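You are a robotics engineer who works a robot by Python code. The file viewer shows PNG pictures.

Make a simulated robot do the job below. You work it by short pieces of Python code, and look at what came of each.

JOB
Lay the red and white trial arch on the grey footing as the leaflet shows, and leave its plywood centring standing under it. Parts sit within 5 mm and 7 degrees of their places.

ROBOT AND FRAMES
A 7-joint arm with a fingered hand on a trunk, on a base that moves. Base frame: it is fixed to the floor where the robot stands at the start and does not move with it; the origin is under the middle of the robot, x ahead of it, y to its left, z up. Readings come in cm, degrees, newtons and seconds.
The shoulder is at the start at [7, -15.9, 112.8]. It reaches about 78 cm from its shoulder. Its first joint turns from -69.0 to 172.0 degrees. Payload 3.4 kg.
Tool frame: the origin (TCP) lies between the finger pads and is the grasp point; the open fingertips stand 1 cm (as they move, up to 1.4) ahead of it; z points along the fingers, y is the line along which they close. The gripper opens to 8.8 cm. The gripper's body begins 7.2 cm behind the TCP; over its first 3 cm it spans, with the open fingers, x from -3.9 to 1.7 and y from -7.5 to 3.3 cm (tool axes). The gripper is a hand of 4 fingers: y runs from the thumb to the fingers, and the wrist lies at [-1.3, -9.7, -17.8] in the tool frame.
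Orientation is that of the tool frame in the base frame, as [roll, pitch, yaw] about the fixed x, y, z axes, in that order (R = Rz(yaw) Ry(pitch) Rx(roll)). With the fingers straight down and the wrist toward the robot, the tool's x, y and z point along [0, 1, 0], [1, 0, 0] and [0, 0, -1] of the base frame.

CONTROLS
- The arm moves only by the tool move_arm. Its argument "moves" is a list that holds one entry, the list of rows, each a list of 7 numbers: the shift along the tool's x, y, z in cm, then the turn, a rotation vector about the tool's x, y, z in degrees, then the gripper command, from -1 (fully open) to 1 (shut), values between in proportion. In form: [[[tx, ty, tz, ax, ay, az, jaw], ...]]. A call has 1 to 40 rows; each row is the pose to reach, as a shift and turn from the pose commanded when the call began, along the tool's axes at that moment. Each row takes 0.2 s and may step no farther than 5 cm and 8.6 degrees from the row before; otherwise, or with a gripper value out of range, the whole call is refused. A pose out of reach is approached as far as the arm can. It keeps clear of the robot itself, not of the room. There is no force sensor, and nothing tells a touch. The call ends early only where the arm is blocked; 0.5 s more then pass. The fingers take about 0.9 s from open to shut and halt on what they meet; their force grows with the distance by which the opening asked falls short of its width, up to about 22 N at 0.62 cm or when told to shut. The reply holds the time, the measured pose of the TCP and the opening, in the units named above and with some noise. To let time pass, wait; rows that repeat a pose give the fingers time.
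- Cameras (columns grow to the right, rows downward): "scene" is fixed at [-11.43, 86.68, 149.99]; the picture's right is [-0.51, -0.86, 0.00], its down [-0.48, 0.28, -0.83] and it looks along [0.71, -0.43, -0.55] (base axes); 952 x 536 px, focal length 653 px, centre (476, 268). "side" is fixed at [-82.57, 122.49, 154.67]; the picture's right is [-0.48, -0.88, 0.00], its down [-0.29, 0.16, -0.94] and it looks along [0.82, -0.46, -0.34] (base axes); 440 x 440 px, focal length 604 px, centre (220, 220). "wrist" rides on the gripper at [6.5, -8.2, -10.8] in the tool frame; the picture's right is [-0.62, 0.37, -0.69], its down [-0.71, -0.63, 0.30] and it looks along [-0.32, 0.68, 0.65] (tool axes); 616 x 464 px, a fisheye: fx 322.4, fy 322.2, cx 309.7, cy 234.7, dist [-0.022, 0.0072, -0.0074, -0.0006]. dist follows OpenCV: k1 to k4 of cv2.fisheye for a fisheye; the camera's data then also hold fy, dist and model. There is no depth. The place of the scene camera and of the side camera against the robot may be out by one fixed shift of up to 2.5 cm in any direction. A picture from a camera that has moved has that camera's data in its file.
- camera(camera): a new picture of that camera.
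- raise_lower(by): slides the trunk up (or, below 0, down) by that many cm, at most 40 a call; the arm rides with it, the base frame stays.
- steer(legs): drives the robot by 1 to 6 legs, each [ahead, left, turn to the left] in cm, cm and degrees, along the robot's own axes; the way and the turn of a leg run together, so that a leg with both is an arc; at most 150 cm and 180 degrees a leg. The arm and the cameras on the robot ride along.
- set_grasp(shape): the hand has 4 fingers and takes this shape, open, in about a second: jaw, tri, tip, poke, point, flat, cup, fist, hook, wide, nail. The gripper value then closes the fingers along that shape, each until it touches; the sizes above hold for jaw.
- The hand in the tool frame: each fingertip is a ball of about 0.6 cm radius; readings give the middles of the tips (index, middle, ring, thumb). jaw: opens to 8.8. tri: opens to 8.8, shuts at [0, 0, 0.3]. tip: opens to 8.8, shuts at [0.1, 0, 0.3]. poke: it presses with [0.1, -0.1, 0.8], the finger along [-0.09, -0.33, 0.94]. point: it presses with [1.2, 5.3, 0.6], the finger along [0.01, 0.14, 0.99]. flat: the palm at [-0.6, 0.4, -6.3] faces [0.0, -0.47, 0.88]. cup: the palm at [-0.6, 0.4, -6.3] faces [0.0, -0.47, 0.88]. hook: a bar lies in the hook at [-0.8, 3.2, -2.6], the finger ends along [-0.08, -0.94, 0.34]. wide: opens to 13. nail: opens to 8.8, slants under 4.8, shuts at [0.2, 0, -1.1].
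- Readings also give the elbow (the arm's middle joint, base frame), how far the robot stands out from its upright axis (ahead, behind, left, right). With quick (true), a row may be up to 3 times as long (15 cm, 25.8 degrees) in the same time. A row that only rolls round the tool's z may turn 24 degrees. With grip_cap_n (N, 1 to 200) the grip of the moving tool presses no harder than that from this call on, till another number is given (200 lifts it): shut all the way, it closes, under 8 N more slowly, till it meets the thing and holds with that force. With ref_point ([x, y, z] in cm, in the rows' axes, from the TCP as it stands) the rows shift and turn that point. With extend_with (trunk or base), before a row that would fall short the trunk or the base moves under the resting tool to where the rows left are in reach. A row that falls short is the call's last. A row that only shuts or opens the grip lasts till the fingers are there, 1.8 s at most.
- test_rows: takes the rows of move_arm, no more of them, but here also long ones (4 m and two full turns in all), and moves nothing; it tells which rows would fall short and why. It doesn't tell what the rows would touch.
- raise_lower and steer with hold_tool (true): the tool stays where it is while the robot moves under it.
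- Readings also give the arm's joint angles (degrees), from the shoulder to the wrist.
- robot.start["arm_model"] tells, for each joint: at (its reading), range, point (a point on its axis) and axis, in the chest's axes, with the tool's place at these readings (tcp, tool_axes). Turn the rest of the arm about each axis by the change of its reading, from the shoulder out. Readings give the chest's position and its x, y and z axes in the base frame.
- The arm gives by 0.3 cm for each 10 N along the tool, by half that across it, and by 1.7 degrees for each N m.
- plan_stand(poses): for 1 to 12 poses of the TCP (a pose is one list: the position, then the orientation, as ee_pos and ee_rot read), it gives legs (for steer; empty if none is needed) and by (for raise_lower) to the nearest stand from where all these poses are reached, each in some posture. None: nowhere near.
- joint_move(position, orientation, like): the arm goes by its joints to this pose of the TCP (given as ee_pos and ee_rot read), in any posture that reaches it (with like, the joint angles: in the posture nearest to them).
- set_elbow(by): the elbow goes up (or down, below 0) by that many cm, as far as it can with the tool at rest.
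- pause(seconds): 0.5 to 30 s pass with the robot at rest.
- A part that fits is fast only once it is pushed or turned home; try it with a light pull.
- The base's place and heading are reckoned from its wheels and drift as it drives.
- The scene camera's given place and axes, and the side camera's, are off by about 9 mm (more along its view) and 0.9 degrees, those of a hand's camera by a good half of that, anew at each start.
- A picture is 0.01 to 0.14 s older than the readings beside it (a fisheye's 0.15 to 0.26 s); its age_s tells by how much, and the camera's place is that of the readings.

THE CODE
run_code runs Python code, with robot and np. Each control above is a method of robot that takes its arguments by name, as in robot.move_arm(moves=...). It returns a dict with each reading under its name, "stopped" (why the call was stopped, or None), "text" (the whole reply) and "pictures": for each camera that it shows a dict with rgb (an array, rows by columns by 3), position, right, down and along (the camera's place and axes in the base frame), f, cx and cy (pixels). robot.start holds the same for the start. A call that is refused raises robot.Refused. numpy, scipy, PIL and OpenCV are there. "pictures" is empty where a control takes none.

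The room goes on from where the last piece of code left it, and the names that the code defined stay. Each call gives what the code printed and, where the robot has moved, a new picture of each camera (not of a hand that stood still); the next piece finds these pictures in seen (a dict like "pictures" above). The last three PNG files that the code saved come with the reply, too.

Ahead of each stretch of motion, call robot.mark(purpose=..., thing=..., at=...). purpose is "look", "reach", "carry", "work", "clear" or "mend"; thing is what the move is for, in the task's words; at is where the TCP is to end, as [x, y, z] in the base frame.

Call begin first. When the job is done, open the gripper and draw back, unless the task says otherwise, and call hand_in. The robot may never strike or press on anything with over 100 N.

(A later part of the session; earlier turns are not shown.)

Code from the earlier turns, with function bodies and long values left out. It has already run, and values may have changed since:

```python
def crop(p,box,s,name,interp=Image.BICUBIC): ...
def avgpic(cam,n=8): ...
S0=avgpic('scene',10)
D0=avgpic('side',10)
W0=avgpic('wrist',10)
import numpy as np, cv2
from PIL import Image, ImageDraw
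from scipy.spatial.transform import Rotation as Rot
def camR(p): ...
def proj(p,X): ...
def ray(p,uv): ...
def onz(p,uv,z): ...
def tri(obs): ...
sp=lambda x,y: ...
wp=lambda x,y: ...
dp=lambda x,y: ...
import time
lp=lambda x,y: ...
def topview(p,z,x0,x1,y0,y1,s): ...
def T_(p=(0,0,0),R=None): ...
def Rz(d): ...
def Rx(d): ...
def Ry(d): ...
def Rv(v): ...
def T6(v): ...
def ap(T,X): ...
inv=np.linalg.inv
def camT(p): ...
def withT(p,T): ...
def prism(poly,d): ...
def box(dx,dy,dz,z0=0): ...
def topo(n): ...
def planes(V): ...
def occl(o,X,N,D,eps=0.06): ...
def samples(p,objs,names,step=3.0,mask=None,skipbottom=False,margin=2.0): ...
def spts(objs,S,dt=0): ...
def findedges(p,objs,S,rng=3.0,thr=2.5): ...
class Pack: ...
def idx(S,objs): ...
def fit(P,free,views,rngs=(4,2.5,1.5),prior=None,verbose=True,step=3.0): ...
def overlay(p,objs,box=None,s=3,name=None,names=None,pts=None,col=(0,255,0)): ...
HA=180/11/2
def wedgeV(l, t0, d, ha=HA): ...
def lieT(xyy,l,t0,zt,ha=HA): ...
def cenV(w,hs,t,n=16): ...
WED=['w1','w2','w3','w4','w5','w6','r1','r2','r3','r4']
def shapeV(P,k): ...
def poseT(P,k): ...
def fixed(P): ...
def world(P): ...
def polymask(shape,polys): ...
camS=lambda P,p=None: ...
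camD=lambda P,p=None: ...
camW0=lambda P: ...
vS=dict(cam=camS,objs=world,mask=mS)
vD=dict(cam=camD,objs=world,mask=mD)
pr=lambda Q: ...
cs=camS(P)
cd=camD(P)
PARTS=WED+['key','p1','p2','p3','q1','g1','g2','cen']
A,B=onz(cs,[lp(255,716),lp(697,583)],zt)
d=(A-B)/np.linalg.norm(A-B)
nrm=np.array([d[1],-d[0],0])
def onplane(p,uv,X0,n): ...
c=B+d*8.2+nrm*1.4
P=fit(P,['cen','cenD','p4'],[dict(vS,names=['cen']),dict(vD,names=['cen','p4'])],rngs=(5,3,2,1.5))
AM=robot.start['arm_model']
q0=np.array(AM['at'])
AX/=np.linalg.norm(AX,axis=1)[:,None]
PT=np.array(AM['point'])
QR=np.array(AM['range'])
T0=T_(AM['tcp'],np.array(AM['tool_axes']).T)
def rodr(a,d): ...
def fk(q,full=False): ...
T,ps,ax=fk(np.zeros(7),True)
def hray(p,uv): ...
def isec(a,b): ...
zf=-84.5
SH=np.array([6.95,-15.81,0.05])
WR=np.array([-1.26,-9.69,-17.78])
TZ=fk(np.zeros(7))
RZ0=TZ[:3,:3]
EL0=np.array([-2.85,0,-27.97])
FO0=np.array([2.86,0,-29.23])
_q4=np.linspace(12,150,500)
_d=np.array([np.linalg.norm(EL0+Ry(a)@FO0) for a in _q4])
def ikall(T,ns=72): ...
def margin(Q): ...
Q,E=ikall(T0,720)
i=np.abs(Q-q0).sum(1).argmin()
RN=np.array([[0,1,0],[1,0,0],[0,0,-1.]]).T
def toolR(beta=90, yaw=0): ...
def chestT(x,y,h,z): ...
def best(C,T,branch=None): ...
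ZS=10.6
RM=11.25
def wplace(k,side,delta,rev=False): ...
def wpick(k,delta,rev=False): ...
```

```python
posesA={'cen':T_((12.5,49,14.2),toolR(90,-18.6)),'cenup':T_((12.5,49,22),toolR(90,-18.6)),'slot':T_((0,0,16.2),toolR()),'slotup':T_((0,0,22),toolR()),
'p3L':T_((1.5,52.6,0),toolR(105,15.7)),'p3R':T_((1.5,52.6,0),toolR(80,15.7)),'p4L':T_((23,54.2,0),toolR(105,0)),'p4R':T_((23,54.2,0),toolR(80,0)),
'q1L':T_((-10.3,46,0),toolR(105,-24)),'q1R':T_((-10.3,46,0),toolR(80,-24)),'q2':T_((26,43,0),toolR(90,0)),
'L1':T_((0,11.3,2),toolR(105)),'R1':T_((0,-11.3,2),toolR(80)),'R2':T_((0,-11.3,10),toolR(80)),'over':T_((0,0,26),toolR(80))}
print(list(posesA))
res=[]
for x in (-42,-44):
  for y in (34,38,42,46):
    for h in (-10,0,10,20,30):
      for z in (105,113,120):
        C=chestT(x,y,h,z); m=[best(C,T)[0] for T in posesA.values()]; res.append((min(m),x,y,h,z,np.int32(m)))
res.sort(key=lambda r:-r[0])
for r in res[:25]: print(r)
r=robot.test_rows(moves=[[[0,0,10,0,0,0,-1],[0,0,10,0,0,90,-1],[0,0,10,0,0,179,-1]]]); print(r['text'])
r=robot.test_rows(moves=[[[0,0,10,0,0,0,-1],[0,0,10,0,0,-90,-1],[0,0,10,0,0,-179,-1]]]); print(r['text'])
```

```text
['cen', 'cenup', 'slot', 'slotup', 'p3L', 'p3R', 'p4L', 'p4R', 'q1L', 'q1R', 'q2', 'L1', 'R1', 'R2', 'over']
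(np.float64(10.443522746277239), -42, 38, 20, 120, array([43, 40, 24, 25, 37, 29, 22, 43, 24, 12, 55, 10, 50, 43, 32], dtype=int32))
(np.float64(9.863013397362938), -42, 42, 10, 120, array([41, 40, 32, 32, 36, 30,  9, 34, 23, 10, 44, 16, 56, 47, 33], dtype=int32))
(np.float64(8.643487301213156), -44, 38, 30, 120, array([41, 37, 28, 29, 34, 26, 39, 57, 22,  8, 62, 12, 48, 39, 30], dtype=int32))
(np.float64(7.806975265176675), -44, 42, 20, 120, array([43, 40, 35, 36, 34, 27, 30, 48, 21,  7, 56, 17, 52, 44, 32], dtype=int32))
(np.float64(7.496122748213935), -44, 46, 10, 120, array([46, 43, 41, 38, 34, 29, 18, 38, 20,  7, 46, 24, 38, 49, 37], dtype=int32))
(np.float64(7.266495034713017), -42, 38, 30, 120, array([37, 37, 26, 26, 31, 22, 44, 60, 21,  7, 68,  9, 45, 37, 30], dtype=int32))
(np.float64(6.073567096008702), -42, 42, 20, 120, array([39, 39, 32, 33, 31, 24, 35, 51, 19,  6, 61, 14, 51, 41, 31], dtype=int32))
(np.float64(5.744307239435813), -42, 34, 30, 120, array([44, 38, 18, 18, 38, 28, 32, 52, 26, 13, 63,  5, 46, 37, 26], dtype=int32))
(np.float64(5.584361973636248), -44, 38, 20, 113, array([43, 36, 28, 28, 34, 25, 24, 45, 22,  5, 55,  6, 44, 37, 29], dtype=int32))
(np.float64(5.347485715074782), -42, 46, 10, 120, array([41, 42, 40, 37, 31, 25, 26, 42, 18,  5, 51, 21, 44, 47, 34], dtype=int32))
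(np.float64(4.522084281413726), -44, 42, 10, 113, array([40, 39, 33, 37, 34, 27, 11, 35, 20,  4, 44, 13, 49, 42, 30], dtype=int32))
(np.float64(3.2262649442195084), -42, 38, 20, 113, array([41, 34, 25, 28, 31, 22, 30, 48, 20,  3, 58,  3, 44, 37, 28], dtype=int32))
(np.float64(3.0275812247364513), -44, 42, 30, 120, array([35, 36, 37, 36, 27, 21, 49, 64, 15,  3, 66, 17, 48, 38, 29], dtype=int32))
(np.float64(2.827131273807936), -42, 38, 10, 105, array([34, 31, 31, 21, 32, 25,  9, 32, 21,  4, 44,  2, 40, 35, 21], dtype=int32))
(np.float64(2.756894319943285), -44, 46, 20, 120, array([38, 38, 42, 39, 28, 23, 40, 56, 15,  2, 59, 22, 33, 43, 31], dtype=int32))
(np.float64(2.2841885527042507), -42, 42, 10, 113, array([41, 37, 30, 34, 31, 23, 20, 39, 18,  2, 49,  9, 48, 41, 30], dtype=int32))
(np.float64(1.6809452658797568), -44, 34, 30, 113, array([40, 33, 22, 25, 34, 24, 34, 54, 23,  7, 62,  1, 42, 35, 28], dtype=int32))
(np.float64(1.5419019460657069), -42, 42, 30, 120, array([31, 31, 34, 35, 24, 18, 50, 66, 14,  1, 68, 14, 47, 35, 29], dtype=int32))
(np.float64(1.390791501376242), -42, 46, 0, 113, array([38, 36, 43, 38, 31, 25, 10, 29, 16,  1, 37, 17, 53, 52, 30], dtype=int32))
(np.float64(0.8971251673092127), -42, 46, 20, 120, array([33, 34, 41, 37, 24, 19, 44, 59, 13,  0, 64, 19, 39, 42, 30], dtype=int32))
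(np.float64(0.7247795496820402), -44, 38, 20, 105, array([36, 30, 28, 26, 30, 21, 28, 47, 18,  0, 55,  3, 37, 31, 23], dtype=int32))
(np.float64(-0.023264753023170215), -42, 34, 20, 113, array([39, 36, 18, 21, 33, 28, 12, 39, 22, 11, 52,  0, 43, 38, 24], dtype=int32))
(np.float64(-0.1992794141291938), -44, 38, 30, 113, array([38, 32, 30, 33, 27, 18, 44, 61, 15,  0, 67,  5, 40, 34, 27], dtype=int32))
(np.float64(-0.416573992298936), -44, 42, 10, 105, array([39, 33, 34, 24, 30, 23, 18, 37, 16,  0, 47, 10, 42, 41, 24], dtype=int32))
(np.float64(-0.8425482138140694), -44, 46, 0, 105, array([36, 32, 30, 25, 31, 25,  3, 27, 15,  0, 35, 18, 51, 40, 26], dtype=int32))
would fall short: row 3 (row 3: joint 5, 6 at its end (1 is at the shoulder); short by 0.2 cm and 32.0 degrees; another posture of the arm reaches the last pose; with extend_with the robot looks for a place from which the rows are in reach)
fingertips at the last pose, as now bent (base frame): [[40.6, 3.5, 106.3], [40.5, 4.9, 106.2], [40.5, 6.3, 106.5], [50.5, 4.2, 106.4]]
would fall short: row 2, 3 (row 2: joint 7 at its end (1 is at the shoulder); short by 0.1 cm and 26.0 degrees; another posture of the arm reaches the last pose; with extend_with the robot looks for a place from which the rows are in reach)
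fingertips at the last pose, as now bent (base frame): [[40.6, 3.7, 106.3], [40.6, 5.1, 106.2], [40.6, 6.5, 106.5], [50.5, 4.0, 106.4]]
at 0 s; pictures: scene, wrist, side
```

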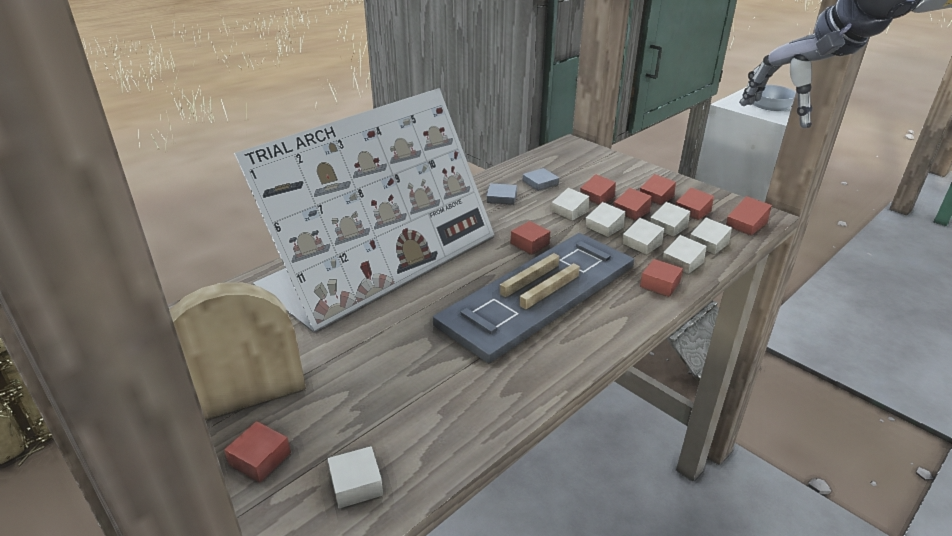

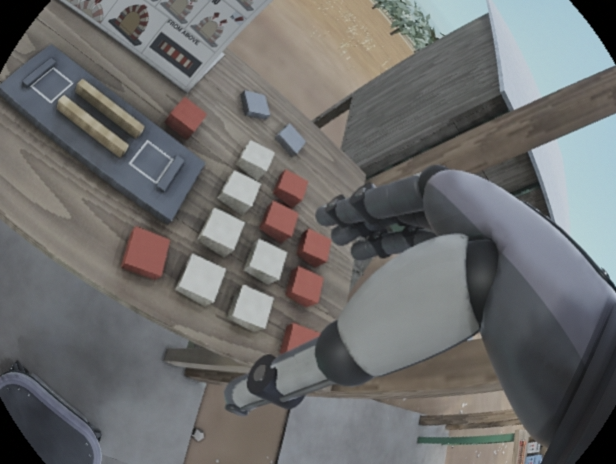

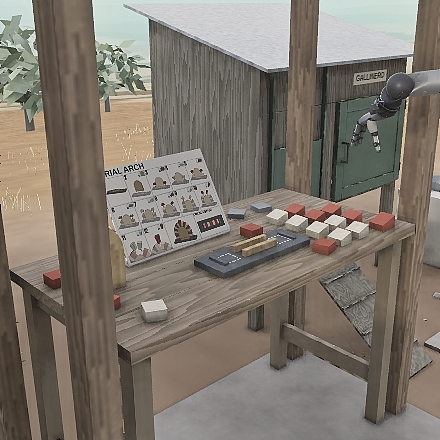

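```python
def show(C,T,br,n=72):
    Q,E=ikall(inv(C)@T,n)
    if not len(Q): return 'far'
    m=margin(Q); ok=(Q[:,5]*br>0)&(ap(C,E)[:,2]>12)&(np.abs(Q[:,1])<=90.0+60)
    m=np.where(ok,m,-90); i=m.argmax(); return '%4d n%2d '%(m[i],(m>0).sum())+str(np.int32(Q[i]))+' el'+str(np.int32(ap(C,E[i])))
C=chestT(-44,42,15,120)
for k,T in posesA.items(): print('%6s'%k,show(C,T,1),'|',show(C,T,-1))
print()
C=chestT(-44,-2,10,120)
L={**{'pk'+k:wpick(k,60) for k in WED+['key']},**{'R%d'%k:wplace(k,'R',60) for k in range(6)},**{'LRv%d'%k:wplace(k,'L',60,True) for k in range(5)},
 **{'LN%d'%k:wplace(k,'L',60) for k in range(5)},**{'pkRv'+k:wpick(k,60,True) for k in ['w3','w4','w5','w6','r2','r4']},
 **{'yaw%d'%y:T_((0,-5,28),toolR(80,y)) for y in range(-180,180,45)}}
for k,T in L.items(): print('%7s'%k,show(C,T,1),'|',show(C,T,-1))
```

```text
cen   45 n34 [114  23  52  95  72  69 -70] el[-6 26 44] |   45 n30 [ 114   23   52   95 -107  -69  109] el[-6 26 44]
 cenup   42 n29 [127  21  49  95  85  69 -77] el[-9 26 49] |   42 n29 [127  21  49  95 -94 -69 102] el[-9 26 49]
  slot   35 n49 [111  13 -78 108 -68  79  67] el[-6 26 44] |   35 n73 [ 111   13  -78  108  111  -79 -112] el[-6 26 44]
slotup   35 n34 [133  13 -77 108 -87  66  70] el[-11  24  52] |   35 n60 [ 133   13  -77  108   92  -66 -109] el[-11  24  52]
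   p3L   37 n28 [ 95  14  49 106  45  71 -74] el[-5 30 36] |   32 n22 [ 101    9   42  106 -130  -65  110] el[-5 33 38]
   p3R   30 n29 [111  12  27 113  23  39 -31] el[-6 30 42] |   12 n23 [  93   32   50  113 -151  -50  117] el[-5 22 34]
   p4L far | far
   p4R   39 n33 [  70   16   90   50   47   46 -110] el[-6 30 25] |   38 n35 [  77   15   74   50 -122  -41   75] el[-6 30 28]
   q1L   24 n15 [102   1  42 119  74  82 -27] el[-6 36 39] |   21 n15 [  96    8   48  119 -111  -90  150] el[-5 34 36]
   q1R   10 n26 [ 90  22  46 133  37  92 -12] el[-5 27 33] |   10 n14 [  82   28   53  133 -147  -97  160] el[-5 24 30]
    q2   49 n37 [  71   26   89   51   49   48 -122] el[-6 25 26] |   47 n46 [  80   24   67   51 -116  -41   64] el[-5 26 29]
    L1   18 n49 [104  -3 -45 125 -26  56  36] el[-6 35 40] |   10 n32 [ 125  120   33  125 -153  -57   39] el[-35   2  25]
    R1   56 n91 [112  62 -44  59 -99  58  75] el[-15   6  37] |   56 n89 [ 112   62  -44   59   80  -58 -104] el[-15   6  37]
    R2   45 n91 [120  51 -64  67 -92  69  78] el[-13   9  41] |   45 n89 [ 120   51  -64   67   87  -69 -101] el[-13   9  41]
  over   35 n26 [134  16 -82  99 -94  78  82] el[-12  23  53] |   35 n54 [134  16 -82  99  85 -78 -97] el[-12  23  53]

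   pkw1   57 n49 [112  36  -8  80 -90  28  77] el[-10 -29  40] |   63 n43 [106  61  26  80   0  -8 -43] el[-15 -37  36]
   pkw2   41 n55 [112  18 -30 102 -62  53  61] el[ -8 -22  42] |   41 n49 [ 112   18  -30  102  117  -53 -118] el[ -8 -22  42]
   pkw3   24 n56 [ 99   3 -44 119 -48  81  60] el[ -6 -15  37] |   24 n47 [  99    3  -44  119  131  -81 -119] el[ -6 -15  37]
   pkw4   13 n52 [ 89   3 -46 130 -44  99  50] el[ -6 -15  32] |   13 n54 [  89    3  -46  130  135  -99 -129] el[ -6 -15  32]
   pkw5   40 n67 [106  27 -45 103 -68  72  58] el[ -8 -26  39] |   40 n73 [ 106   27  -45  103  111  -72 -121] el[ -8 -26  39]
   pkw6   29 n57 [102  31 -49 114 -67  84  45] el[ -9 -28  38] |   29 n59 [ 102   31  -49  114  112  -84 -134] el[ -9 -28  38]
   pkr1   61 n54 [ 104   39  -17   63 -100   42   92] el[-10 -30  37] |   61 n49 [104  39 -17  63  79 -42 -87] el[-10 -30  37]
   pkr2   56 n47 [112  34 -32  87 -81  52  69] el[-10 -29  41] |   56 n50 [ 112   34  -32   87   98  -52 -110] el[-10 -29  41]
   pkr3   59 n61 [ 108   52  -26   63 -104   53   85] el[-14 -36  37] |   61 n58 [108  52 -26  63  75 -53 -94] el[-14 -36  37]
   pkr4   53 n84 [115  50 -42  82 -92  61  67] el[-15 -36  40] |   53 n80 [ 115   50  -42   82   87  -61 -112] el[-15 -36  40]
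  pkkey   45 n63 [121  59 -55  86 -96  69  56] el[-18 -39  40] |   45 n67 [ 121   59  -55   86   83  -69 -123] el[-18 -39  40]
     R0    5 n25 [139 -15 -22 138 -46  52  67] el[-16  -6  54] |    5 n21 [ 139  -15  -22  138  133  -52 -112] el[-16  -6  54]
     R1    4 n29 [156 -11  -6 139 -26  22  43] el[-22  -8  59] |    4 n26 [ 156  -11   -6  139  153  -22 -136] el[-22  -8  59]
     R2    7 n34 [127  51  52 136  62  79 -87] el[-14 -33  45] |    7 n34 [ 127   51   52  136 -117  -79   92] el[-14 -33  45]
     R3   15 n24 [152   6  31 128  90  57 -84] el[-19 -15  58] |   15 n24 [152   6  31 128 -89 -57  95] el[-19 -15  58]
     R4   26 n15 [136   6  47 116  88  88 -92] el[-13 -14  53] |   26 n15 [136   6  47 116 -91 -88  87] el[-13 -14  53]
     R5   14 n10 [ 129   -6   47  103   91  100 -101] el[-13  -7  51] |   14 n10 [ 129   -6   47  103  -88 -100   78] el[-13  -7  51]
   LRv0    2 n 7 [ 94 -19  41  28 153 112  56] el[-10   0  34] |    2 n 8 [  94  -19   41   28  -26 -112 -123] el[-10   0  34]
   LRv1   16 n15 [102   1  60  56 145  98  57] el[-7 -9 39] |   19 n22 [ 108   -3   47   56  -21  -95 -128] el[-8 -8 41]
   LRv2   22 n20 [100  18  74  72 140  92  55] el[ -6 -17  39] |   30 n27 [ 116    9   46   72  -14  -84 -139] el[ -8 -14  45]
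   LRv3   25 n25 [ 94  32  86  82 138  88  49] el[ -7 -24  36] |   31 n26 [ 106   30   68   82  -29  -83 -138] el[ -8 -23  41]
   LRv4   25 n26 [ 78  43 105  88 136  89  41] el[ -9 -29  31] |   28 n32 [  88   45   91   88  -36  -85 -143] el[ -9 -30  34]
    LN0   23 n20 [105   1  64  98  70  91 -79] el[ -7 -10  41] |   23 n20 [ 105    1   64   98 -109  -91  100] el[ -7 -10  41]
    LN1   31 n25 [121   9  56 112  74  70 -67] el[ -9 -14  48] |   31 n25 [ 121    9   56  112 -105  -70  112] el[ -9 -14  48]
    LN2   20 n33 [ 81  34  98 123  48  92 -80] el[ -7 -25  31] |   20 n31 [  81   34   98  123 -131  -92   99] el[ -7 -25  31]
    LN3   10 n38 [101  50  78 133  51  64 -66] el[-11 -32  38] |   10 n34 [ 101   50   78  133 -128  -64  113] el[-11 -32  38]
    LN4    5 n33 [155  19  11 138 -18  27  38] el[-19 -22  57] |    5 n29 [ 143   46   27  138 -156  -29  158] el[-17 -33  49]
 pkRvw3   30 n35 [ 99  63  41  80 132  84   1] el[-16 -37  35] |   36 n35 [106  13 -28  80  27 -75 133] el[ -6 -19  40]
 pkRvw4   38 n36 [124  75  14 103 124  76   7] el[-22 -41  37] |   40 n35 [115  17 -27 103  21 -58 129] el[ -8 -21  44]
 pkRvw5   25 n34 [  92   16  -46   64 -137   89  -61] el[ -6 -21  34] |   34 n36 [105  34 -18  64   5 -80 137] el[ -9 -29  38]
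 pkRvw6   33 n36 [136  73  -5  89 130  79 -11] el[-22 -41  38] |   48 n33 [110  26 -35  89  19 -66 120] el[ -8 -26  41]
 pkRvr2 far | far
 pkRvr4   14 n34 [  81   38  -37   31 -147  100  -56] el[-11 -31  29] |   17 n41 [ 86  47  -6  31   0 -97 132] el[-12 -33  31]
yaw-180    7 n 9 [130  20  44  78 155 107  50] el[-11 -20  50] |   13 n18 [ 142   -2   11   78    0 -101 -154] el[-15 -11  55]
yaw-135   14 n11 [143   4  31  88 148 100   5] el[-15 -13  56] |    5 n10 [ 134   15   47   88  -43 -109 -163] el[-12 -18  52]
 yaw-90   21 n17 [148  14  43 108 121  92 -17] el[-17 -18  57] |   13 n16 [156   4  33 108 -49 -82 155] el[-21 -14  59]
 yaw-45   16 n21 [152  31  46 127  96  79 -45] el[-19 -26  56] |   16 n21 [152  31  46 127 -83 -79 134] el[-19 -26  56]
   yaw0   10 n22 [154  53  43 133  85  59 -91] el[-21 -35  50] |   10 n22 [154  53  43 133 -94 -59  88] el[-21 -35  50]
  yaw45   16 n21 [  78   66  124  123   93   74 -155] el[-17 -38  33] |   20 n23 [146  64  47 123 -67 -49  17] el[-21 -38  45]
  yaw90   28 n34 [114  59  78 102 133  72 143] el[-15 -36  41] |   41 n40 [128  56  60 102 -37 -67 -42] el[-16 -35  44]
 yaw135   18 n27 [113  42  74  84 144  96 101] el[-10 -29  43] |   27 n35 [ 141   22   25   84   -1  -87 -105] el[-14 -22  53]
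at 0 s; pictures: none, as the robot has not moved
```

```python
from scipy.spatial.transform import Slerp
def eeT(r): return T_(r['ee_pos'],Rot.from_euler('xyz',r['ee_rot'],degrees=True).as_matrix())
def chT(r):
    R=np.array(r['chest axes']).T; u,s,vt=np.linalg.svd(R); return T_(r['chest position'],u@vt)
def row(Tc,T,g):
    D=inv(Tc)@T; return [*map(float,D[:3,3]),*map(float,np.degrees(Rot.from_matrix(D[:3,:3]).as_rotvec())),float(g)]
LAST=robot.start; TCMD=eeT(LAST)
def emu(C,Ts):
    M=chT(LAST)@inv(C)
    r=robot.test_rows(moves=[[row(TCMD,M@T,-1) for T in Ts]]); return r['text'].split('\n')[0][:230]
up=lambda T,d:T_((0,0,d))@T
A=posesA
seq1=[A['cenup'],A['cen'],A['cenup'],A['slotup'],A['slot'],up(A['slot'],10),up(A['p3R'],10),A['p3R'],up(A['p3R'],20),A['over'],up(A['R1'],20),A['R1'],up(A['R1'],24),up(A['p4R'],20),A['p4R']]
seq2=[A['cenup'],up(A['p3L'],8),A['p3L'],up(A['p3L'],8),up(A['L1'],8),A['L1'],up(A['L1'],10),up(A['q1L'],10),A['q1L'],up(A['q1L'],10),up(A['q2'],10),A['q2']]
for st in [(-44,42,15,120),(-42,40,15,120),(-44,40,25,120),(-42,44,10,113),(-44,42,20,113)]:
    C=chestT(*st); print(st); print('  ',emu(C,seq1)); print('  ',emu(C,seq2))
```

```text
(-44, 42, 15, 120)
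   would fall short: row 7, 8, 9, 10, 11, 14 (row 7: the arm would meet the robot's body; short by 8.0 cm and 3.0 degrees; another posture of the arm reaches the last pose; with extend_with the robot looks for a place from which the 
   would fall short: row 8, 9, 10 (row 8: joint 4 at its end (1 is at the shoulder); short by 28.4 cm and 19.0 degrees; another posture of the arm reaches the last pose; with extend_with the robot looks for a place from which the row
(-42, 40, 15, 120)
   would fall short: row 4, 5, 6, 10, 11, 12, 13, 14 (row 4: joint 7 at its end (1 is at the shoulder); short by 1.0 cm and 0.0 degrees; another posture of the arm reaches the last pose; with extend_with the robot looks for a place f
   would fall short: row 8, 9, 10, 11 (row 8: joint 4 at its end (1 is at the shoulder); short by 33.0 cm and 22.0 degrees; another posture of the arm reaches the last pose; with extend_with the robot looks for a place from which the
(-44, 40, 25, 120)
   would fall short: row 4, 5, 6, 10, 11, 12, 13, 14 (row 4: joint 7 at its end (1 is at the shoulder); short by 2.7 cm and 1.0 degrees; another posture of the arm reaches the last pose; with extend_with the robot looks for a place f
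   would fall short: row 8, 9, 10, 11 (row 8: joint 4 at its end (1 is at the shoulder); short by 31.9 cm and 21.0 degrees; another posture of the arm reaches the last pose; with extend_with the robot looks for a place from which the
(-42, 44, 10, 113)
   would fall short: row 4, 5, 6, 10, 11, 12, 13, 14 (row 4: joint 7 at its end (1 is at the shoulder); short by 3.3 cm and 1.0 degrees; another posture of the arm reaches the last pose; with extend_with the robot looks for a place f
   would fall short: row 8, 9, 10, 11 (row 8: joint 4 at its end (1 is at the shoulder); short by 30.4 cm and 20.0 degrees; another posture of the arm reaches the last pose; with extend_with the robot looks for a place from which the
(-44, 42, 20, 113)
   would fall short: row 4, 5, 6, 10, 11, 12, 13, 14 (row 4: joint 7 at its end (1 is at the shoulder); short by 3.2 cm and 1.0 degrees; another posture of the arm reaches the last pose; with extend_with the robot looks for a place f
   would fall short: row 5, 8, 9, 10, 11 (row 5: joint 1, 4 at its end (1 is at the shoulder); short by 18.4 cm and 7.0 degrees; another posture of the arm reaches the last pose; with extend_with the robot looks for a place from whic
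at 0 s; pictures: scene, wrist, side
```

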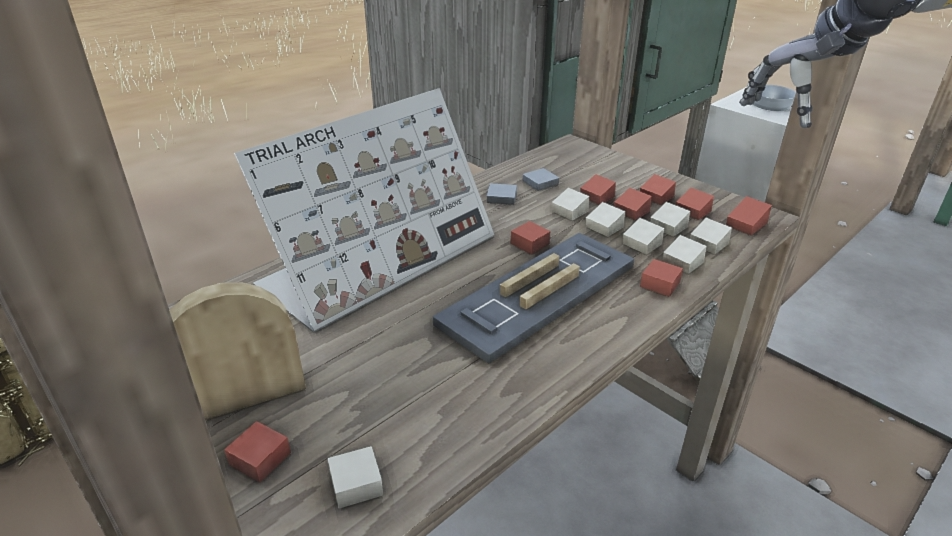

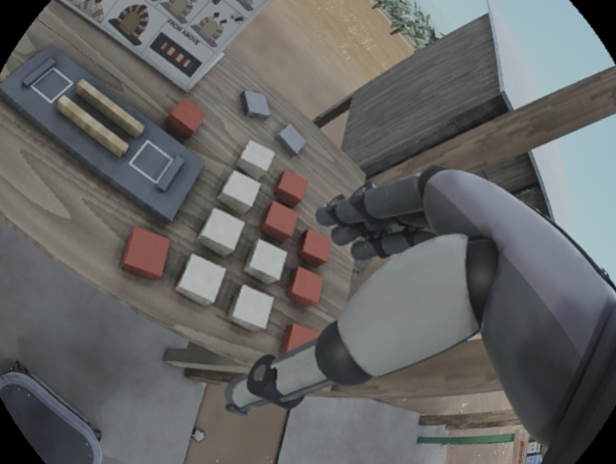

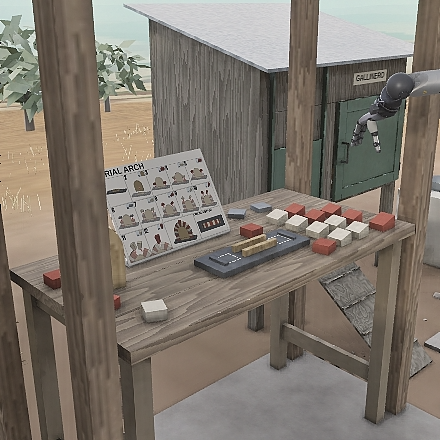

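```python
def qcost(Q,E):
    m=np.minimum(Q-QR[:,0],QR[:,1]-Q); m[:,3]=np.minimum(QR[3,1]-Q[:,3],(Q[:,3]-12)*0.8)
    return (np.exp(-m/14)).sum(1)+np.where(m.min(1)<3,50,0)+0.5*np.exp(-np.abs(Q[:,5])/10)+0.5*np.exp(-np.abs(Q[:,1]-90)/10)
def dp_path(C,Ts,qa=None,ns=72,maxstep=22,wmove=0.002,elz=14):
    Ci=inv(C); prev=None; back=[]; QS=[]
    for T in Ts:
        Q,E=ikall(Ci@T,ns)
        if not len(Q): return 1e3,None
        c=qcost(Q,E); ok=(c<50)&(ap(C,E)[:,2]>elz)&(E[:,1]<-9)
        if not ok.any(): return 1e3,None
        Q=Q[ok]; c=c[ok]
        if prev is None:
            tot=c+(0 if qa is None else np.where(np.abs(Q-qa).max(1)>30,1e3,wmove*((Q-qa)**2).sum(1)))
        else:
            D=Q[:,None]-QS[-1][None]; M=np.where(np.abs(D).max(2)>maxstep,1e3,wmove*(D**2).sum(2))+prev[None]
            b=M.argmin(1); back.append(b); tot=c+M.min(1)
        prev=tot; QS.append(Q)
    i=prev.argmin(); cost=prev[i]; out=[QS[-1][i]]
    for b,Q in zip(back[::-1],QS[-2::-1]): i=b[i]; out.append(Q[i])
    return cost/len(Ts) if cost<1e3 else 1e3,np.array(out[::-1])
def dense(Ts,dp=3.0,da=6.0):
    out=[Ts[0]]
    for a,b in zip(Ts,Ts[1:]):
        rv=Rot.from_matrix(a[:3,:3].T@b[:3,:3]).as_rotvec(); n=int(max(1,np.ceil(np.linalg.norm(b[:3,3]-a[:3,3])/dp),np.ceil(np.degrees(np.linalg.norm(rv))/da)))
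        for t in np.arange(1,n+1)/n: out.append(T_(a[:3,3]*(1-t)+b[:3,3]*t,a[:3,:3]@Rot.from_rotvec(rv*t).as_matrix()))
    return out
def via(x,y,z,beta=90,yaw=0,lean=0): return T_((x,y,z),Rz(yaw)@Ry(-lean)@toolR(beta))
print(via(0,0,0,lean=20)[:3,2])
t=time.time(); out=[]
for sx,sy in [(-36,30),(-34,30),(-38,28),(-35,33)]:
  for h in (15,30,45):
    for z in (105,113,120):
        o=Rz(h)@SH; st=(sx-o[0],sy-o[1],h,z); C=chestT(*st); cs_=[]
        for lean in (0,15):
            s=[A['cen'],A['cenup'],via(7,24,22,lean=lean),A['slotup'],A['slot']]
            cs_.append(dp_path(C,dense(s))[0])
        s=[A['p4R'],up(A['p4R'],10),via(8,26,16,lean=15),via(4,0,26,80,lean=10),up(A['R1'],16),A['R1']]; cs_.append(dp_path(C,dense(s))[0])
        s=[A['q1L'],up(A['q1L'],6),via(3,28,10,105),up(A['L1'],8),A['L1']]; cs_.append(dp_path(C,dense(s))[0])
        print(np.round(st,1),np.round(cs_,2))
print(time.time()-t)
```

```text
[ 0.34  0.   -0.94]
[-46.8  43.5  15.  105. ] [1000.   1000.      0.69    1.13]
[-46.8  43.5  15.  113. ] [0.63 0.68 0.68 1.1 ]
[-46.8  43.5  15.  120. ] [0.67 0.65 0.68 0.76]
[-49.9  40.2  30.  105. ] [0.96 0.76 0.79 1.31]
[-49.9  40.2  30.  113. ] [0.73 0.7  0.54 1.12]
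[-49.9  40.2  30.  120. ] [0.62 0.8  0.62 0.78]
[-52.1  36.3  45.  105. ] [   0.77    0.9     0.81 1000.  ]
[-52.1  36.3  45.  113. ] [0.76 0.81 0.63 1.31]
[-52.1  36.3  45.  120. ] [0.75 1.04 0.69 0.8 ]
[-44.8  43.5  15.  105. ] [   0.78 1000.      1.01    1.27]
[-44.8  43.5  15.  113. ] [1000.      0.77    0.59    1.22]
[-44.8  43.5  15.  120. ] [1000.      0.73    0.6     0.88]
[-47.9  40.2  30.  105. ] [   1.1     1.29    0.85 1000.  ]
[-47.9  40.2  30.  113. ] [1.09 0.89 0.65 1.25]
[-47.9  40.2  30.  120. ] [0.73 0.82 0.61 0.89]
[-50.1  36.3  45.  105. ] [   0.9     1.02    0.86 1000.  ]
[-50.1  36.3  45.  113. ] [0.88 1.05 0.7  1.5 ]
[-50.1  36.3  45.  120. ] [0.91 0.77 0.63 0.9 ]
[-48.8  41.5  15.  105. ] [   1.04 1000.      0.79    0.93]
[-48.8  41.5  15.  113. ] [0.59 0.63 0.64 0.89]
[-48.8  41.5  15.  120. ] [   0.62    0.58 1000.      0.63]
[-51.9  38.2  30.  105. ] [0.87 0.85 0.77 1.11]
[-51.9  38.2  30.  113. ] [0.61 0.66 0.6  0.97]
[-51.9  38.2  30.  120. ] [   0.66    0.69 1000.      0.67]
[-54.1  34.3  45.  105. ] [   0.69    0.83    0.68 1000.  ]
[-54.1  34.3  45.  113. ] [0.68 0.76 0.64 1.05]
[-54.1  34.3  45.  120. ] [   0.68    0.62 1000.      0.71]
[-45.8  46.5  15.  105. ] [1000.      0.75    0.93    1.18]
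[-45.8  46.5  15.  113. ] [   1.12 1000.      0.66    1.15]
[-45.8  46.5  15.  120. ] [0.63 0.67 0.65 0.86]
[-48.9  43.2  30.  105. ] [0.97 0.76 0.85 1.54]
[-48.9  43.2  30.  113. ] [0.95 0.75 0.58 1.27]
[-48.9  43.2  30.  120. ] [0.76 0.75 0.65 0.87]
[-51.1  39.3  45.  105. ] [   0.79    0.89    0.79 1000.  ]
[-51.1  39.3  45.  113. ] [0.76 0.86 0.79 1.43]
[-51.1  39.3  45.  120. ] [0.75 0.67 0.8  0.87]
9.566251516342163
at 0 s; pictures: none, as the robot has not moved
```

```python
def lerpT(a,b,t):
    rv=Rot.from_matrix(a[:3,:3].T@b[:3,:3]).as_rotvec()
    return T_(a[:3,3]*(1-t)+b[:3,3]*t,a[:3,:3]@Rot.from_rotvec(rv*t).as_matrix())
def dist(a,b,k=0.56): return max(np.linalg.norm(a[:3,3]-b[:3,3]),k*np.degrees(Rot.from_matrix(a[:3,:3].T@b[:3,:3]).magnitude()))
def blend(Ts,rad):
    # polyline with rounded corners -> dense poses and the waypoint parameter of each
    rad=[rad]*(len(Ts)-2) if np.isscalar(rad) else list(rad); rr=[0]+rad+[0]
    L=[max(dist(a,b),1e-6) for a,b in zip(Ts,Ts[1:])]
    f=[]
    for i,l in enumerate(L):
        a,b=rr[i],rr[i+1]; a=min(a,l); b=min(b,l); s=min(1,l/max(a+b,1e-9)); f.append((a*s/l,1-b*s/l))
    out=[];u=[]
    for i,l in enumerate(L):
        n=max(2,int(l*(f[i][1]-f[i][0])/0.7)+1)
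        for t in np.linspace(f[i][0],f[i][1],n): out.append(lerpT(Ts[i],Ts[i+1],t)); u.append(i+t)
        if i<len(L)-1:
            a=out[-1]; c=lerpT(Ts[i+1],Ts[i+2],f[i+1][0]); ua,uc=u[-1],i+1+f[i+1][0]; n=max(3,int((dist(a,Ts[i+1])+dist(Ts[i+1],c))/0.7))
            for t in np.linspace(0,1,n+2)[1:-1]: out.append(lerpT(lerpT(a,Ts[i+1],t),lerpT(Ts[i+1],c,t),t)); u.append(ua+(uc-ua)*t)
    return out,np.array(u)
def timed(Ts,rad=6,vmax=4.4,a0=0.9,a1=0.7,v0=0.0,v1=0.0):
    D,u=blend(Ts,rad); s=np.r_[0,np.cumsum([dist(a,b) for a,b in zip(D,D[1:])])]; L=s[-1]
    if L<1e-4: return [Ts[-1]],np.array([len(Ts)-1.])
    ss=np.linspace(0,L,2001); sm=(ss[1:]+ss[:-1])/2
    v=np.minimum(vmax,np.minimum(np.sqrt(v0**2+2*a0*sm),np.sqrt(v1**2+2*a1*(L-sm)))); tt=np.r_[0,np.cumsum(np.diff(ss)/v)]
    n=int(np.ceil(tt[-1])); sk=np.interp(np.arange(1,n+1)*tt[-1]/n,tt,ss); out=[]
    for x in sk:
        i=min(max(np.searchsorted(s,x)-1,0),len(D)-2); out.append(lerpT(D[i],D[i+1],(x-s[i])/max(s[i+1]-s[i],1e-9)))
    out[-1]=Ts[-1]
    return out,np.interp(sk,s,u)
import re
def emu(C,Ts):
    M=chT(LAST)@inv(C)
    r=robot.test_rows(moves=[[row(TCMD,M@T,-1) for T in Ts]]); s=r['text'].split('\n')[0]
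    return s.split('; another')[0].split('; with')[0][:170]
t=time.time()
for st in [(-50,40,30,120),(-50,40,30,113),(-47,43.5,15,120),(-51,39,30,117),(-52,36,45,120)]:
  C=chestT(*st); print(st)
  for lean in (0,15,25):
    s=[up(A['cenup'],8),A['cen'],A['cenup'],via(8,36,22,lean=lean*.7),via(7,24,22,lean=lean),via(4,10,22,lean=lean*.7),A['slotup'],A['slot'],up(A['slot'],7),via(7,24,20,lean=lean),up(A['p3L'],10),A['p3L'],up(A['p3L'],7),via(6,28,9,105,lean=lean),up(A['L1'],7),A['L1'],up(A['L1'],7),via(8,30,10,lean=lean),up(A['p4R'],7),A['p4R'],up(A['p4R'],8),via(8,26,18,lean=lean),via(4,0,26,80,lean=lean/2),up(A['R1'],16),A['R1']]
    print('  ',lean,emu(C,s))
print(time.time()-t)
```

```text
(-50, 40, 30, 120)
Traceback (most recent call last):
  File "code16", line 41, in <module>
    print('  ',lean,emu(C,s))
                    ~~~^^^^^
  File "code16", line 34, in emu
    r=robot.test_rows(moves=[[row(TCMD,M@T,-1) for T in Ts]]); s=r['text'].split('\n')[0]
Refused: row 25 goes too far
at 0 s; pictures: scene, wrist, side
```

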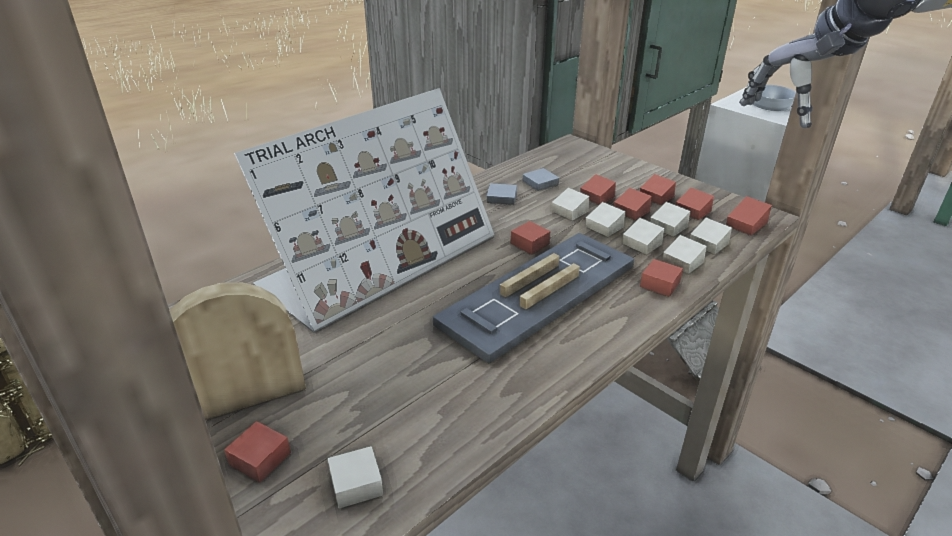

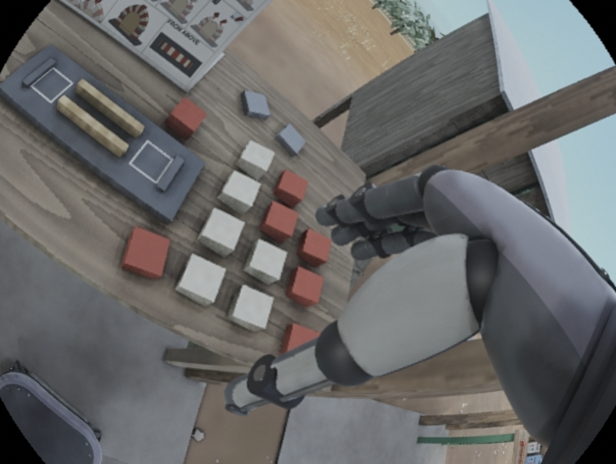

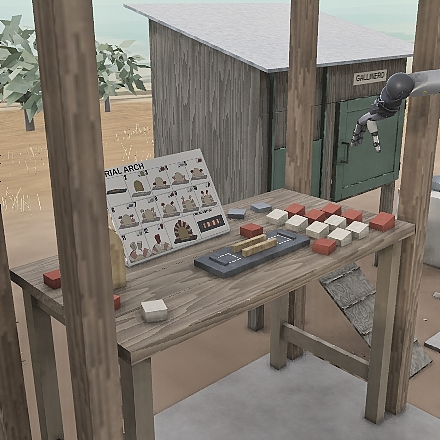

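```python
t=time.time()
for st in [(-50,40,30,120),(-50,40,30,113),(-47,43.5,15,120),(-51,39,30,117),(-52,36,45,120)]:
  C=chestT(*st); print(st)
  for lean in (0,15,25):
    s=[up(A['cenup'],8),A['cen'],A['cenup'],via(8,36,22,lean=lean*.7),via(7,24,22,lean=lean),via(4,10,22,lean=lean*.7),A['slotup'],A['slot'],up(A['slot'],7),via(7,24,20,lean=lean),up(A['p3L'],10),A['p3L'],up(A['p3L'],7),via(6,28,9,105,lean=lean),up(A['L1'],7),A['L1'],up(A['L1'],7),via(8,30,10,lean=lean),up(A['p4R'],7),A['p4R']]
    print('  a',lean,emu(C,s))
    s=[A['cenup'],up(A['p4R'],7),A['p4R'],up(A['p4R'],8),via(8,26,18,lean=lean),via(4,0,26,80,lean=lean/2),up(A['R1'],16),A['R1'],up(A['R1'],16),via(4,0,26,80,lean=lean/2),via(6,26,18,lean=lean),up(A['q1L'],7),A['q1L'],up(A['q1L'],6),via(3,28,10,105,lean=lean),up(A['L1'],8),A['L1']]
    print('  b',lean,emu(C,s))
print(time.time()-t)
```

```text
(-50, 40, 30, 120)
  a 0 would fall short: row 7, 8, 9 (row 7: joint 7 at its end (1 is at the shoulder); short by 3.7 cm and 0.0 degrees
  b 0 every row is in reach
  a 15 would fall short: row 11 (row 11: the arm would meet the robot's body; short by 14.2 cm and 12.0 degrees
  b 15 would fall short: row 12 (row 12: the arm would meet the robot's body; short by 18.7 cm and 23.0 degrees
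  a 25 would fall short: row 11 (row 11: the arm would meet the robot's body; short by 10.8 cm and 11.0 degrees
  b 25 would fall short: row 12 (row 12: the arm would meet the robot's body; short by 14.6 cm and 21.0 degrees
(-50, 40, 30, 113)
  a 0 would fall short: row 7, 8, 9 (row 7: joint 7 at its end (1 is at the shoulder); short by 4.2 cm and 0.0 degrees
  b 0 would fall short: row 6, 7, 8, 9, 10, 11 (row 6: joint 7 at its end (1 is at the shoulder); short by 5.3 cm and 2.0 degrees
  a 15 would fall short: row 7, 8, 9 (row 7: joint 7 at its end (1 is at the shoulder); short by 4.0 cm and 4.0 degrees
  b 15 would fall short: row 12 (row 12: the arm would meet the robot's body; short by 22.1 cm and 27.0 degrees
  a 25 would fall short: row 7, 8, 9 (row 7: joint 7 at its end (1 is at the shoulder); short by 4.1 cm and 7.0 degrees
  b 25 would fall short: row 12 (row 12: the arm would meet the robot's body; short by 22.1 cm and 32.0 degrees
(-47, 43.5, 15, 120)
  a 0 would fall short: row 7, 8, 9 (row 7: joint 7 at its end (1 is at the shoulder); short by 4.2 cm and 0.0 degrees
  b 0 would fall short: row 12, 13, 14, 15 (row 12: the arm would meet the robot's body; short by 21.8 cm and 22.0 degrees
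  a 15 would fall short: row 11 (row 11: the arm would meet the robot's body; short by 18.6 cm and 15.0 degrees
  b 15 would fall short: row 12 (row 12: the arm would meet the robot's body; short by 20.8 cm and 24.0 degrees
  a 25 would fall short: row 11 (row 11: the arm would meet the robot's body; short by 14.0 cm and 14.0 degrees
  b 25 would fall short: row 12 (row 12: the arm would meet the robot's body; short by 15.9 cm and 23.0 degrees
(-51, 39, 30, 117)
  a 0 would fall short: row 7, 8, 9 (row 7: joint 7 at its end (1 is at the shoulder); short by 2.9 cm and 0.0 degrees
  b 0 would fall short: row 6, 7, 8, 9, 10 (row 6: joint 7 at its end (1 is at the shoulder); short by 4.3 cm and 2.0 degrees
  a 15 would fall short: row 7, 8, 9 (row 7: joint 7 at its end (1 is at the shoulder); short by 2.9 cm and 3.0 degrees
  b 15 would fall short: row 12 (row 12: the arm would meet the robot's body; short by 21.0 cm and 26.0 degrees
  a 25 would fall short: row 11 (row 11: the arm would meet the robot's body; short by 14.1 cm and 15.0 degrees
  b 25 would fall short: row 12 (row 12: the arm would meet the robot's body; short by 19.7 cm and 28.0 degrees
(-52, 36, 45, 120)
  a 0 would fall short: row 7, 8, 9 (row 7: joint 7 at its end (1 is at the shoulder); short by 3.3 cm and 1.0 degrees
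  b 0 would fall short: row 6, 7, 8, 9, 10, 11 (row 6: joint 7 at its end (1 is at the shoulder); short by 5.3 cm and 2.0 degrees
  a 15 would fall short: row 7, 8, 9 (row 7: joint 2, 7 at its end (1 is at the shoulder); short by 3.3 cm and 3.0 degrees
  b 15 would fall short: row 12 (row 12: the arm would meet the robot's body; short by 16.4 cm and 20.0 degrees
  a 25 would fall short: row 11 (row 11: the arm would meet the robot's body; short by 6.5 cm and 7.0 degrees
  b 25 would fall short: row 12 (row 12: the arm would meet the robot's body; short by 14.0 cm and 21.0 degrees
54.514692544937134
at 0 s; pictures: scene, wrist, side
```

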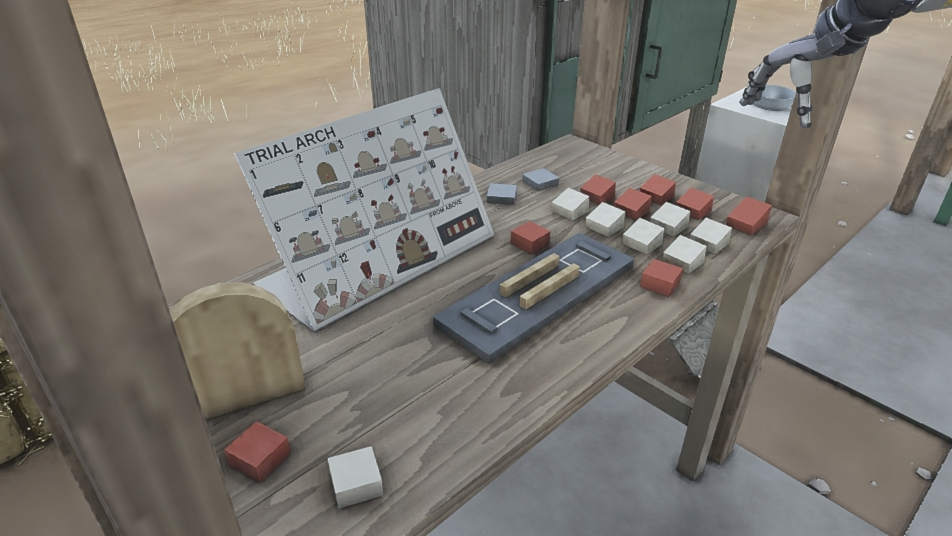

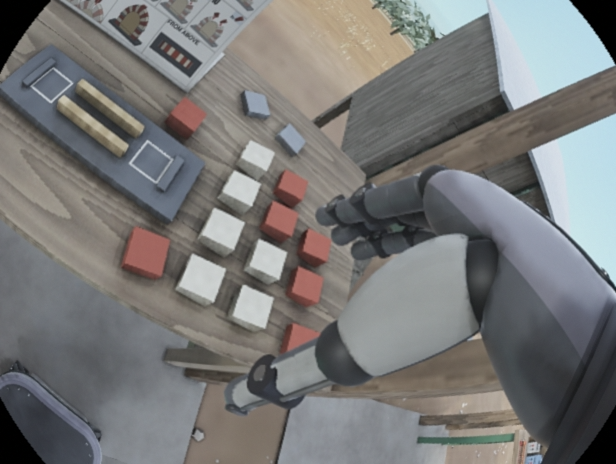

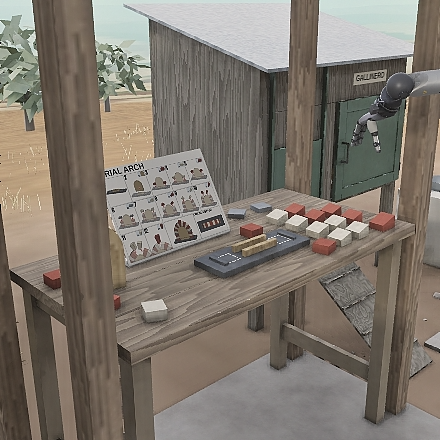

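```python
_K=[np.array([[0,-a[2],a[1]],[a[2],0,-a[0]],[-a[1],a[0],0]]) for a in AX]; _K2=[k@k for k in _K]; I3=np.eye(3)
def fkj(q):
    R=I3; p=np.zeros(3); ps=np.empty((7,3)); ax=np.empty((7,3)); t=np.radians(q-q0); s=np.sin(t); c=1-np.cos(t)
    for i in range(7):
        ps[i]=R@PT[i]+p; ax[i]=R@AX[i]; R=R@(I3+s[i]*_K[i]+c[i]*_K2[i]); p=ps[i]-R@PT[i]
    x=R@T0[:3,3]+p; d=x-ps
    J=np.empty((6,7)); J[0]=ax[:,1]*d[:,2]-ax[:,2]*d[:,1]; J[1]=ax[:,2]*d[:,0]-ax[:,0]*d[:,2]; J[2]=ax[:,0]*d[:,1]-ax[:,1]*d[:,0]; J[:3]/=100; J[3:]=ax.T*0.3
    return x,R@T0[:3,:3],J,ps
SG=dict(k=0.0,zone=25.,w=np.ones(7),mid=0.0)
def surr(q,Ts,sg=None,it=3):
    sg=sg or SG; q=np.array(q,float); out=[];err=[];els=[]
    for T in Ts:
        for n in range(it):
            x,R,J,ps=fkj(q); D=T[:3,:3]@R.T; w=0.5*np.array([D[2,1]-D[1,2],D[0,2]-D[2,0],D[1,0]-D[0,1]])
            e=np.r_[(T[:3,3]-x)/100,w*0.3]; Wi=1/sg['w']
            for rep in range(3):
                Jp=(J*Wi).T@inv((J*Wi)@J.T+1e-5*np.eye(6)); dq=np.degrees(Jp@e)
                z=sg['k']*(np.maximum(0,sg['zone']-(q-QR[:,0]))-np.maximum(0,sg['zone']-(QR[:,1]-q)))+sg['mid']*(sg.get('rest',QR.mean(1))-q)
                z=z*(Wi>0)/it; dq+=z-Jp@(J@z)
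                dq*=min(1,15/max(np.abs(dq).max(),1e-9))
                bad=((q+dq>QR[:,1])|(q+dq<QR[:,0]))&(Wi>0)
                if not bad.any(): break
                Wi=np.where(bad,0,Wi)
            q=np.clip(q+dq,QR[:,0],QR[:,1])
        x,R,J,ps=fkj(q); out.append(q.copy()); err.append(np.linalg.norm(T[:3,3]-x)); els.append(ps[3])
    return np.array(out),np.array(err),np.array(els)
C=chestT(-50,40,30,120)
for k in (0,0.3):
  for lean in (0,15):
    s=[up(A['cenup'],8),A['cen'],A['cenup'],via(8,36,22,lean=lean*.7),via(7,24,22,lean=lean),via(4,10,22,lean=lean*.7),A['slotup'],A['slot'],up(A['slot'],7),via(7,24,20,lean=lean),up(A['p3L'],10),A['p3L']]
    q=q0; Tp=T0; print(k,lean)
    for i,T in enumerate(s):
        T=inv(C)@T; Q,e,el=surr(q,dense([Tp,T])[1:],dict(SG,k=k)); q=Q[-1]; Tp=T; print('  ',i+1,np.int32(q),round(e[-1],1),np.int32(el[-1]))
```

```text
0 0
   1 [137  33  39  84  93  73 -92] 0.0 [ 24 -29  16]
   2 [123  31  33  90  79  60 -74] 0.0 [ 28 -29  11]
   3 [131  33  36  89  86  66 -82] 0.0 [ 26 -29  14]
   4 [ 160   68   17  116   71   64 -106] 0.0 [ 13 -41   9]
   5 [ 166  112   38  117   54   91 -142] 0.0 [  6 -42  -9]
   6 [ 144  124   70  110   61   89 -167] 0.0 [  0 -40 -11]
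   7 [  84  128  101  104   88   58 -171] 3.1 [ -8 -39   2]
   8 [  84  128   96  103   86   54 -171] 4.8 [ -8 -39   1]
   9 [  69  130  103  102   95   47 -171] 3.2 [ -7 -38   6]
   10 [  78  103  105  118   66   66 -129] 0.0 [  3 -43   1]
   11 [  73   46   95  111   37   93 -106] 0.0 [ 27 -34  -5]
   12 [  64   43   89  103   27   83 -101] 0.0 [ 26 -32  -9]
0 15
   1 [137  33  39  84  93  73 -92] 0.0 [ 24 -29  16]
   2 [123  31  33  90  79  60 -74] 0.0 [ 28 -29  11]
   3 [131  33  36  89  86  66 -82] 0.0 [ 26 -29  14]
   4 [167  69   8 124  55  62 -94] 0.0 [ 11 -41   9]
   5 [ 159  123   44  128   40   82 -143] 0.0 [  3 -40 -13]
   6 [ 140  131   73  117   59   78 -167] 0.0 [ -2 -38 -13]
   7 [  80  130  101  105   90   53 -170] 3.2 [ -8 -38   3]
   8 [  80  130   95  104   88   49 -170] 3.5 [ -8 -38   2]
   9 [  65  131  103  103   96   43 -170] 3.3 [ -7 -38   7]
   10 [  79  110   97  128   45   55 -114] 0.0 [  0 -43   1]
   11 [  75   47   92  111   38   92 -105] 0.0 [ 27 -34  -5]
   12 [ 66  43  86 103  28  82 -99] 0.0 [ 27 -32  -9]
0.3 0
   1 [137  33  40  84  92  74 -92] 0.0 [ 25 -29  16]
   2 [122  32  34  90  79  60 -74] 0.0 [ 28 -29  11]
   3 [131  33  37  89  86  67 -83] 0.0 [ 26 -29  14]
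   4 [ 158   70   21  116   70   66 -107] 0.0 [ 13 -41   8]
   5 [ 156  109   44  117   57   87 -139] 0.0 [  5 -42  -7]
   6 [ 146  124   70  110   60   90 -167] 0.0 [  0 -40 -11]
   7 [  84  128  101  104   88   59 -171] 3.2 [ -8 -39   1]
   8 [  84  128   96  103   86   54 -171] 4.9 [ -8 -39   1]
   9 [  69  130  103  102   94   47 -171] 3.2 [ -7 -38   6]
   10 [  78  103  105  118   66   66 -129] 0.0 [  3 -43   1]
   11 [  73   47   95  111   37   93 -106] 0.0 [ 27 -34  -5]
   12 [  64   43   88  103   27   83 -100] 0.0 [ 27 -32  -9]
0.3 15
   1 [137  33  40  84  92  74 -92] 0.0 [ 25 -29  16]
   2 [122  32  34  90  79  60 -74] 0.0 [ 28 -29  11]
   3 [131  33  37  89  86  67 -83] 0.0 [ 26 -29  14]
   4 [165  72  12 124  54  65 -96] 0.0 [ 11 -42   8]
   5 [ 152  120   47  128   42   79 -139] 0.0 [  2 -40 -11]
   6 [ 141  131   73  117   58   78 -168] 0.0 [ -2 -38 -13]
   7 [  80  130  101  105   90   53 -170] 3.3 [ -8 -38   3]
   8 [  86  131   92  105   84   52 -170] 2.6 [ -9 -38   1]
   9 [  71  130  101  103   93   47 -170] 3.2 [ -8 -38   5]
   10 [  85  110   92  128   45   57 -116] 0.0 [  0 -43   0]
   11 [  80   47   86  111   41   90 -102] 0.0 [ 27 -34  -3]
   12 [ 70  42  80 103  30  81 -96] 0.0 [ 27 -32  -7]
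at 0 s; pictures: none, as the robot has not moved
```

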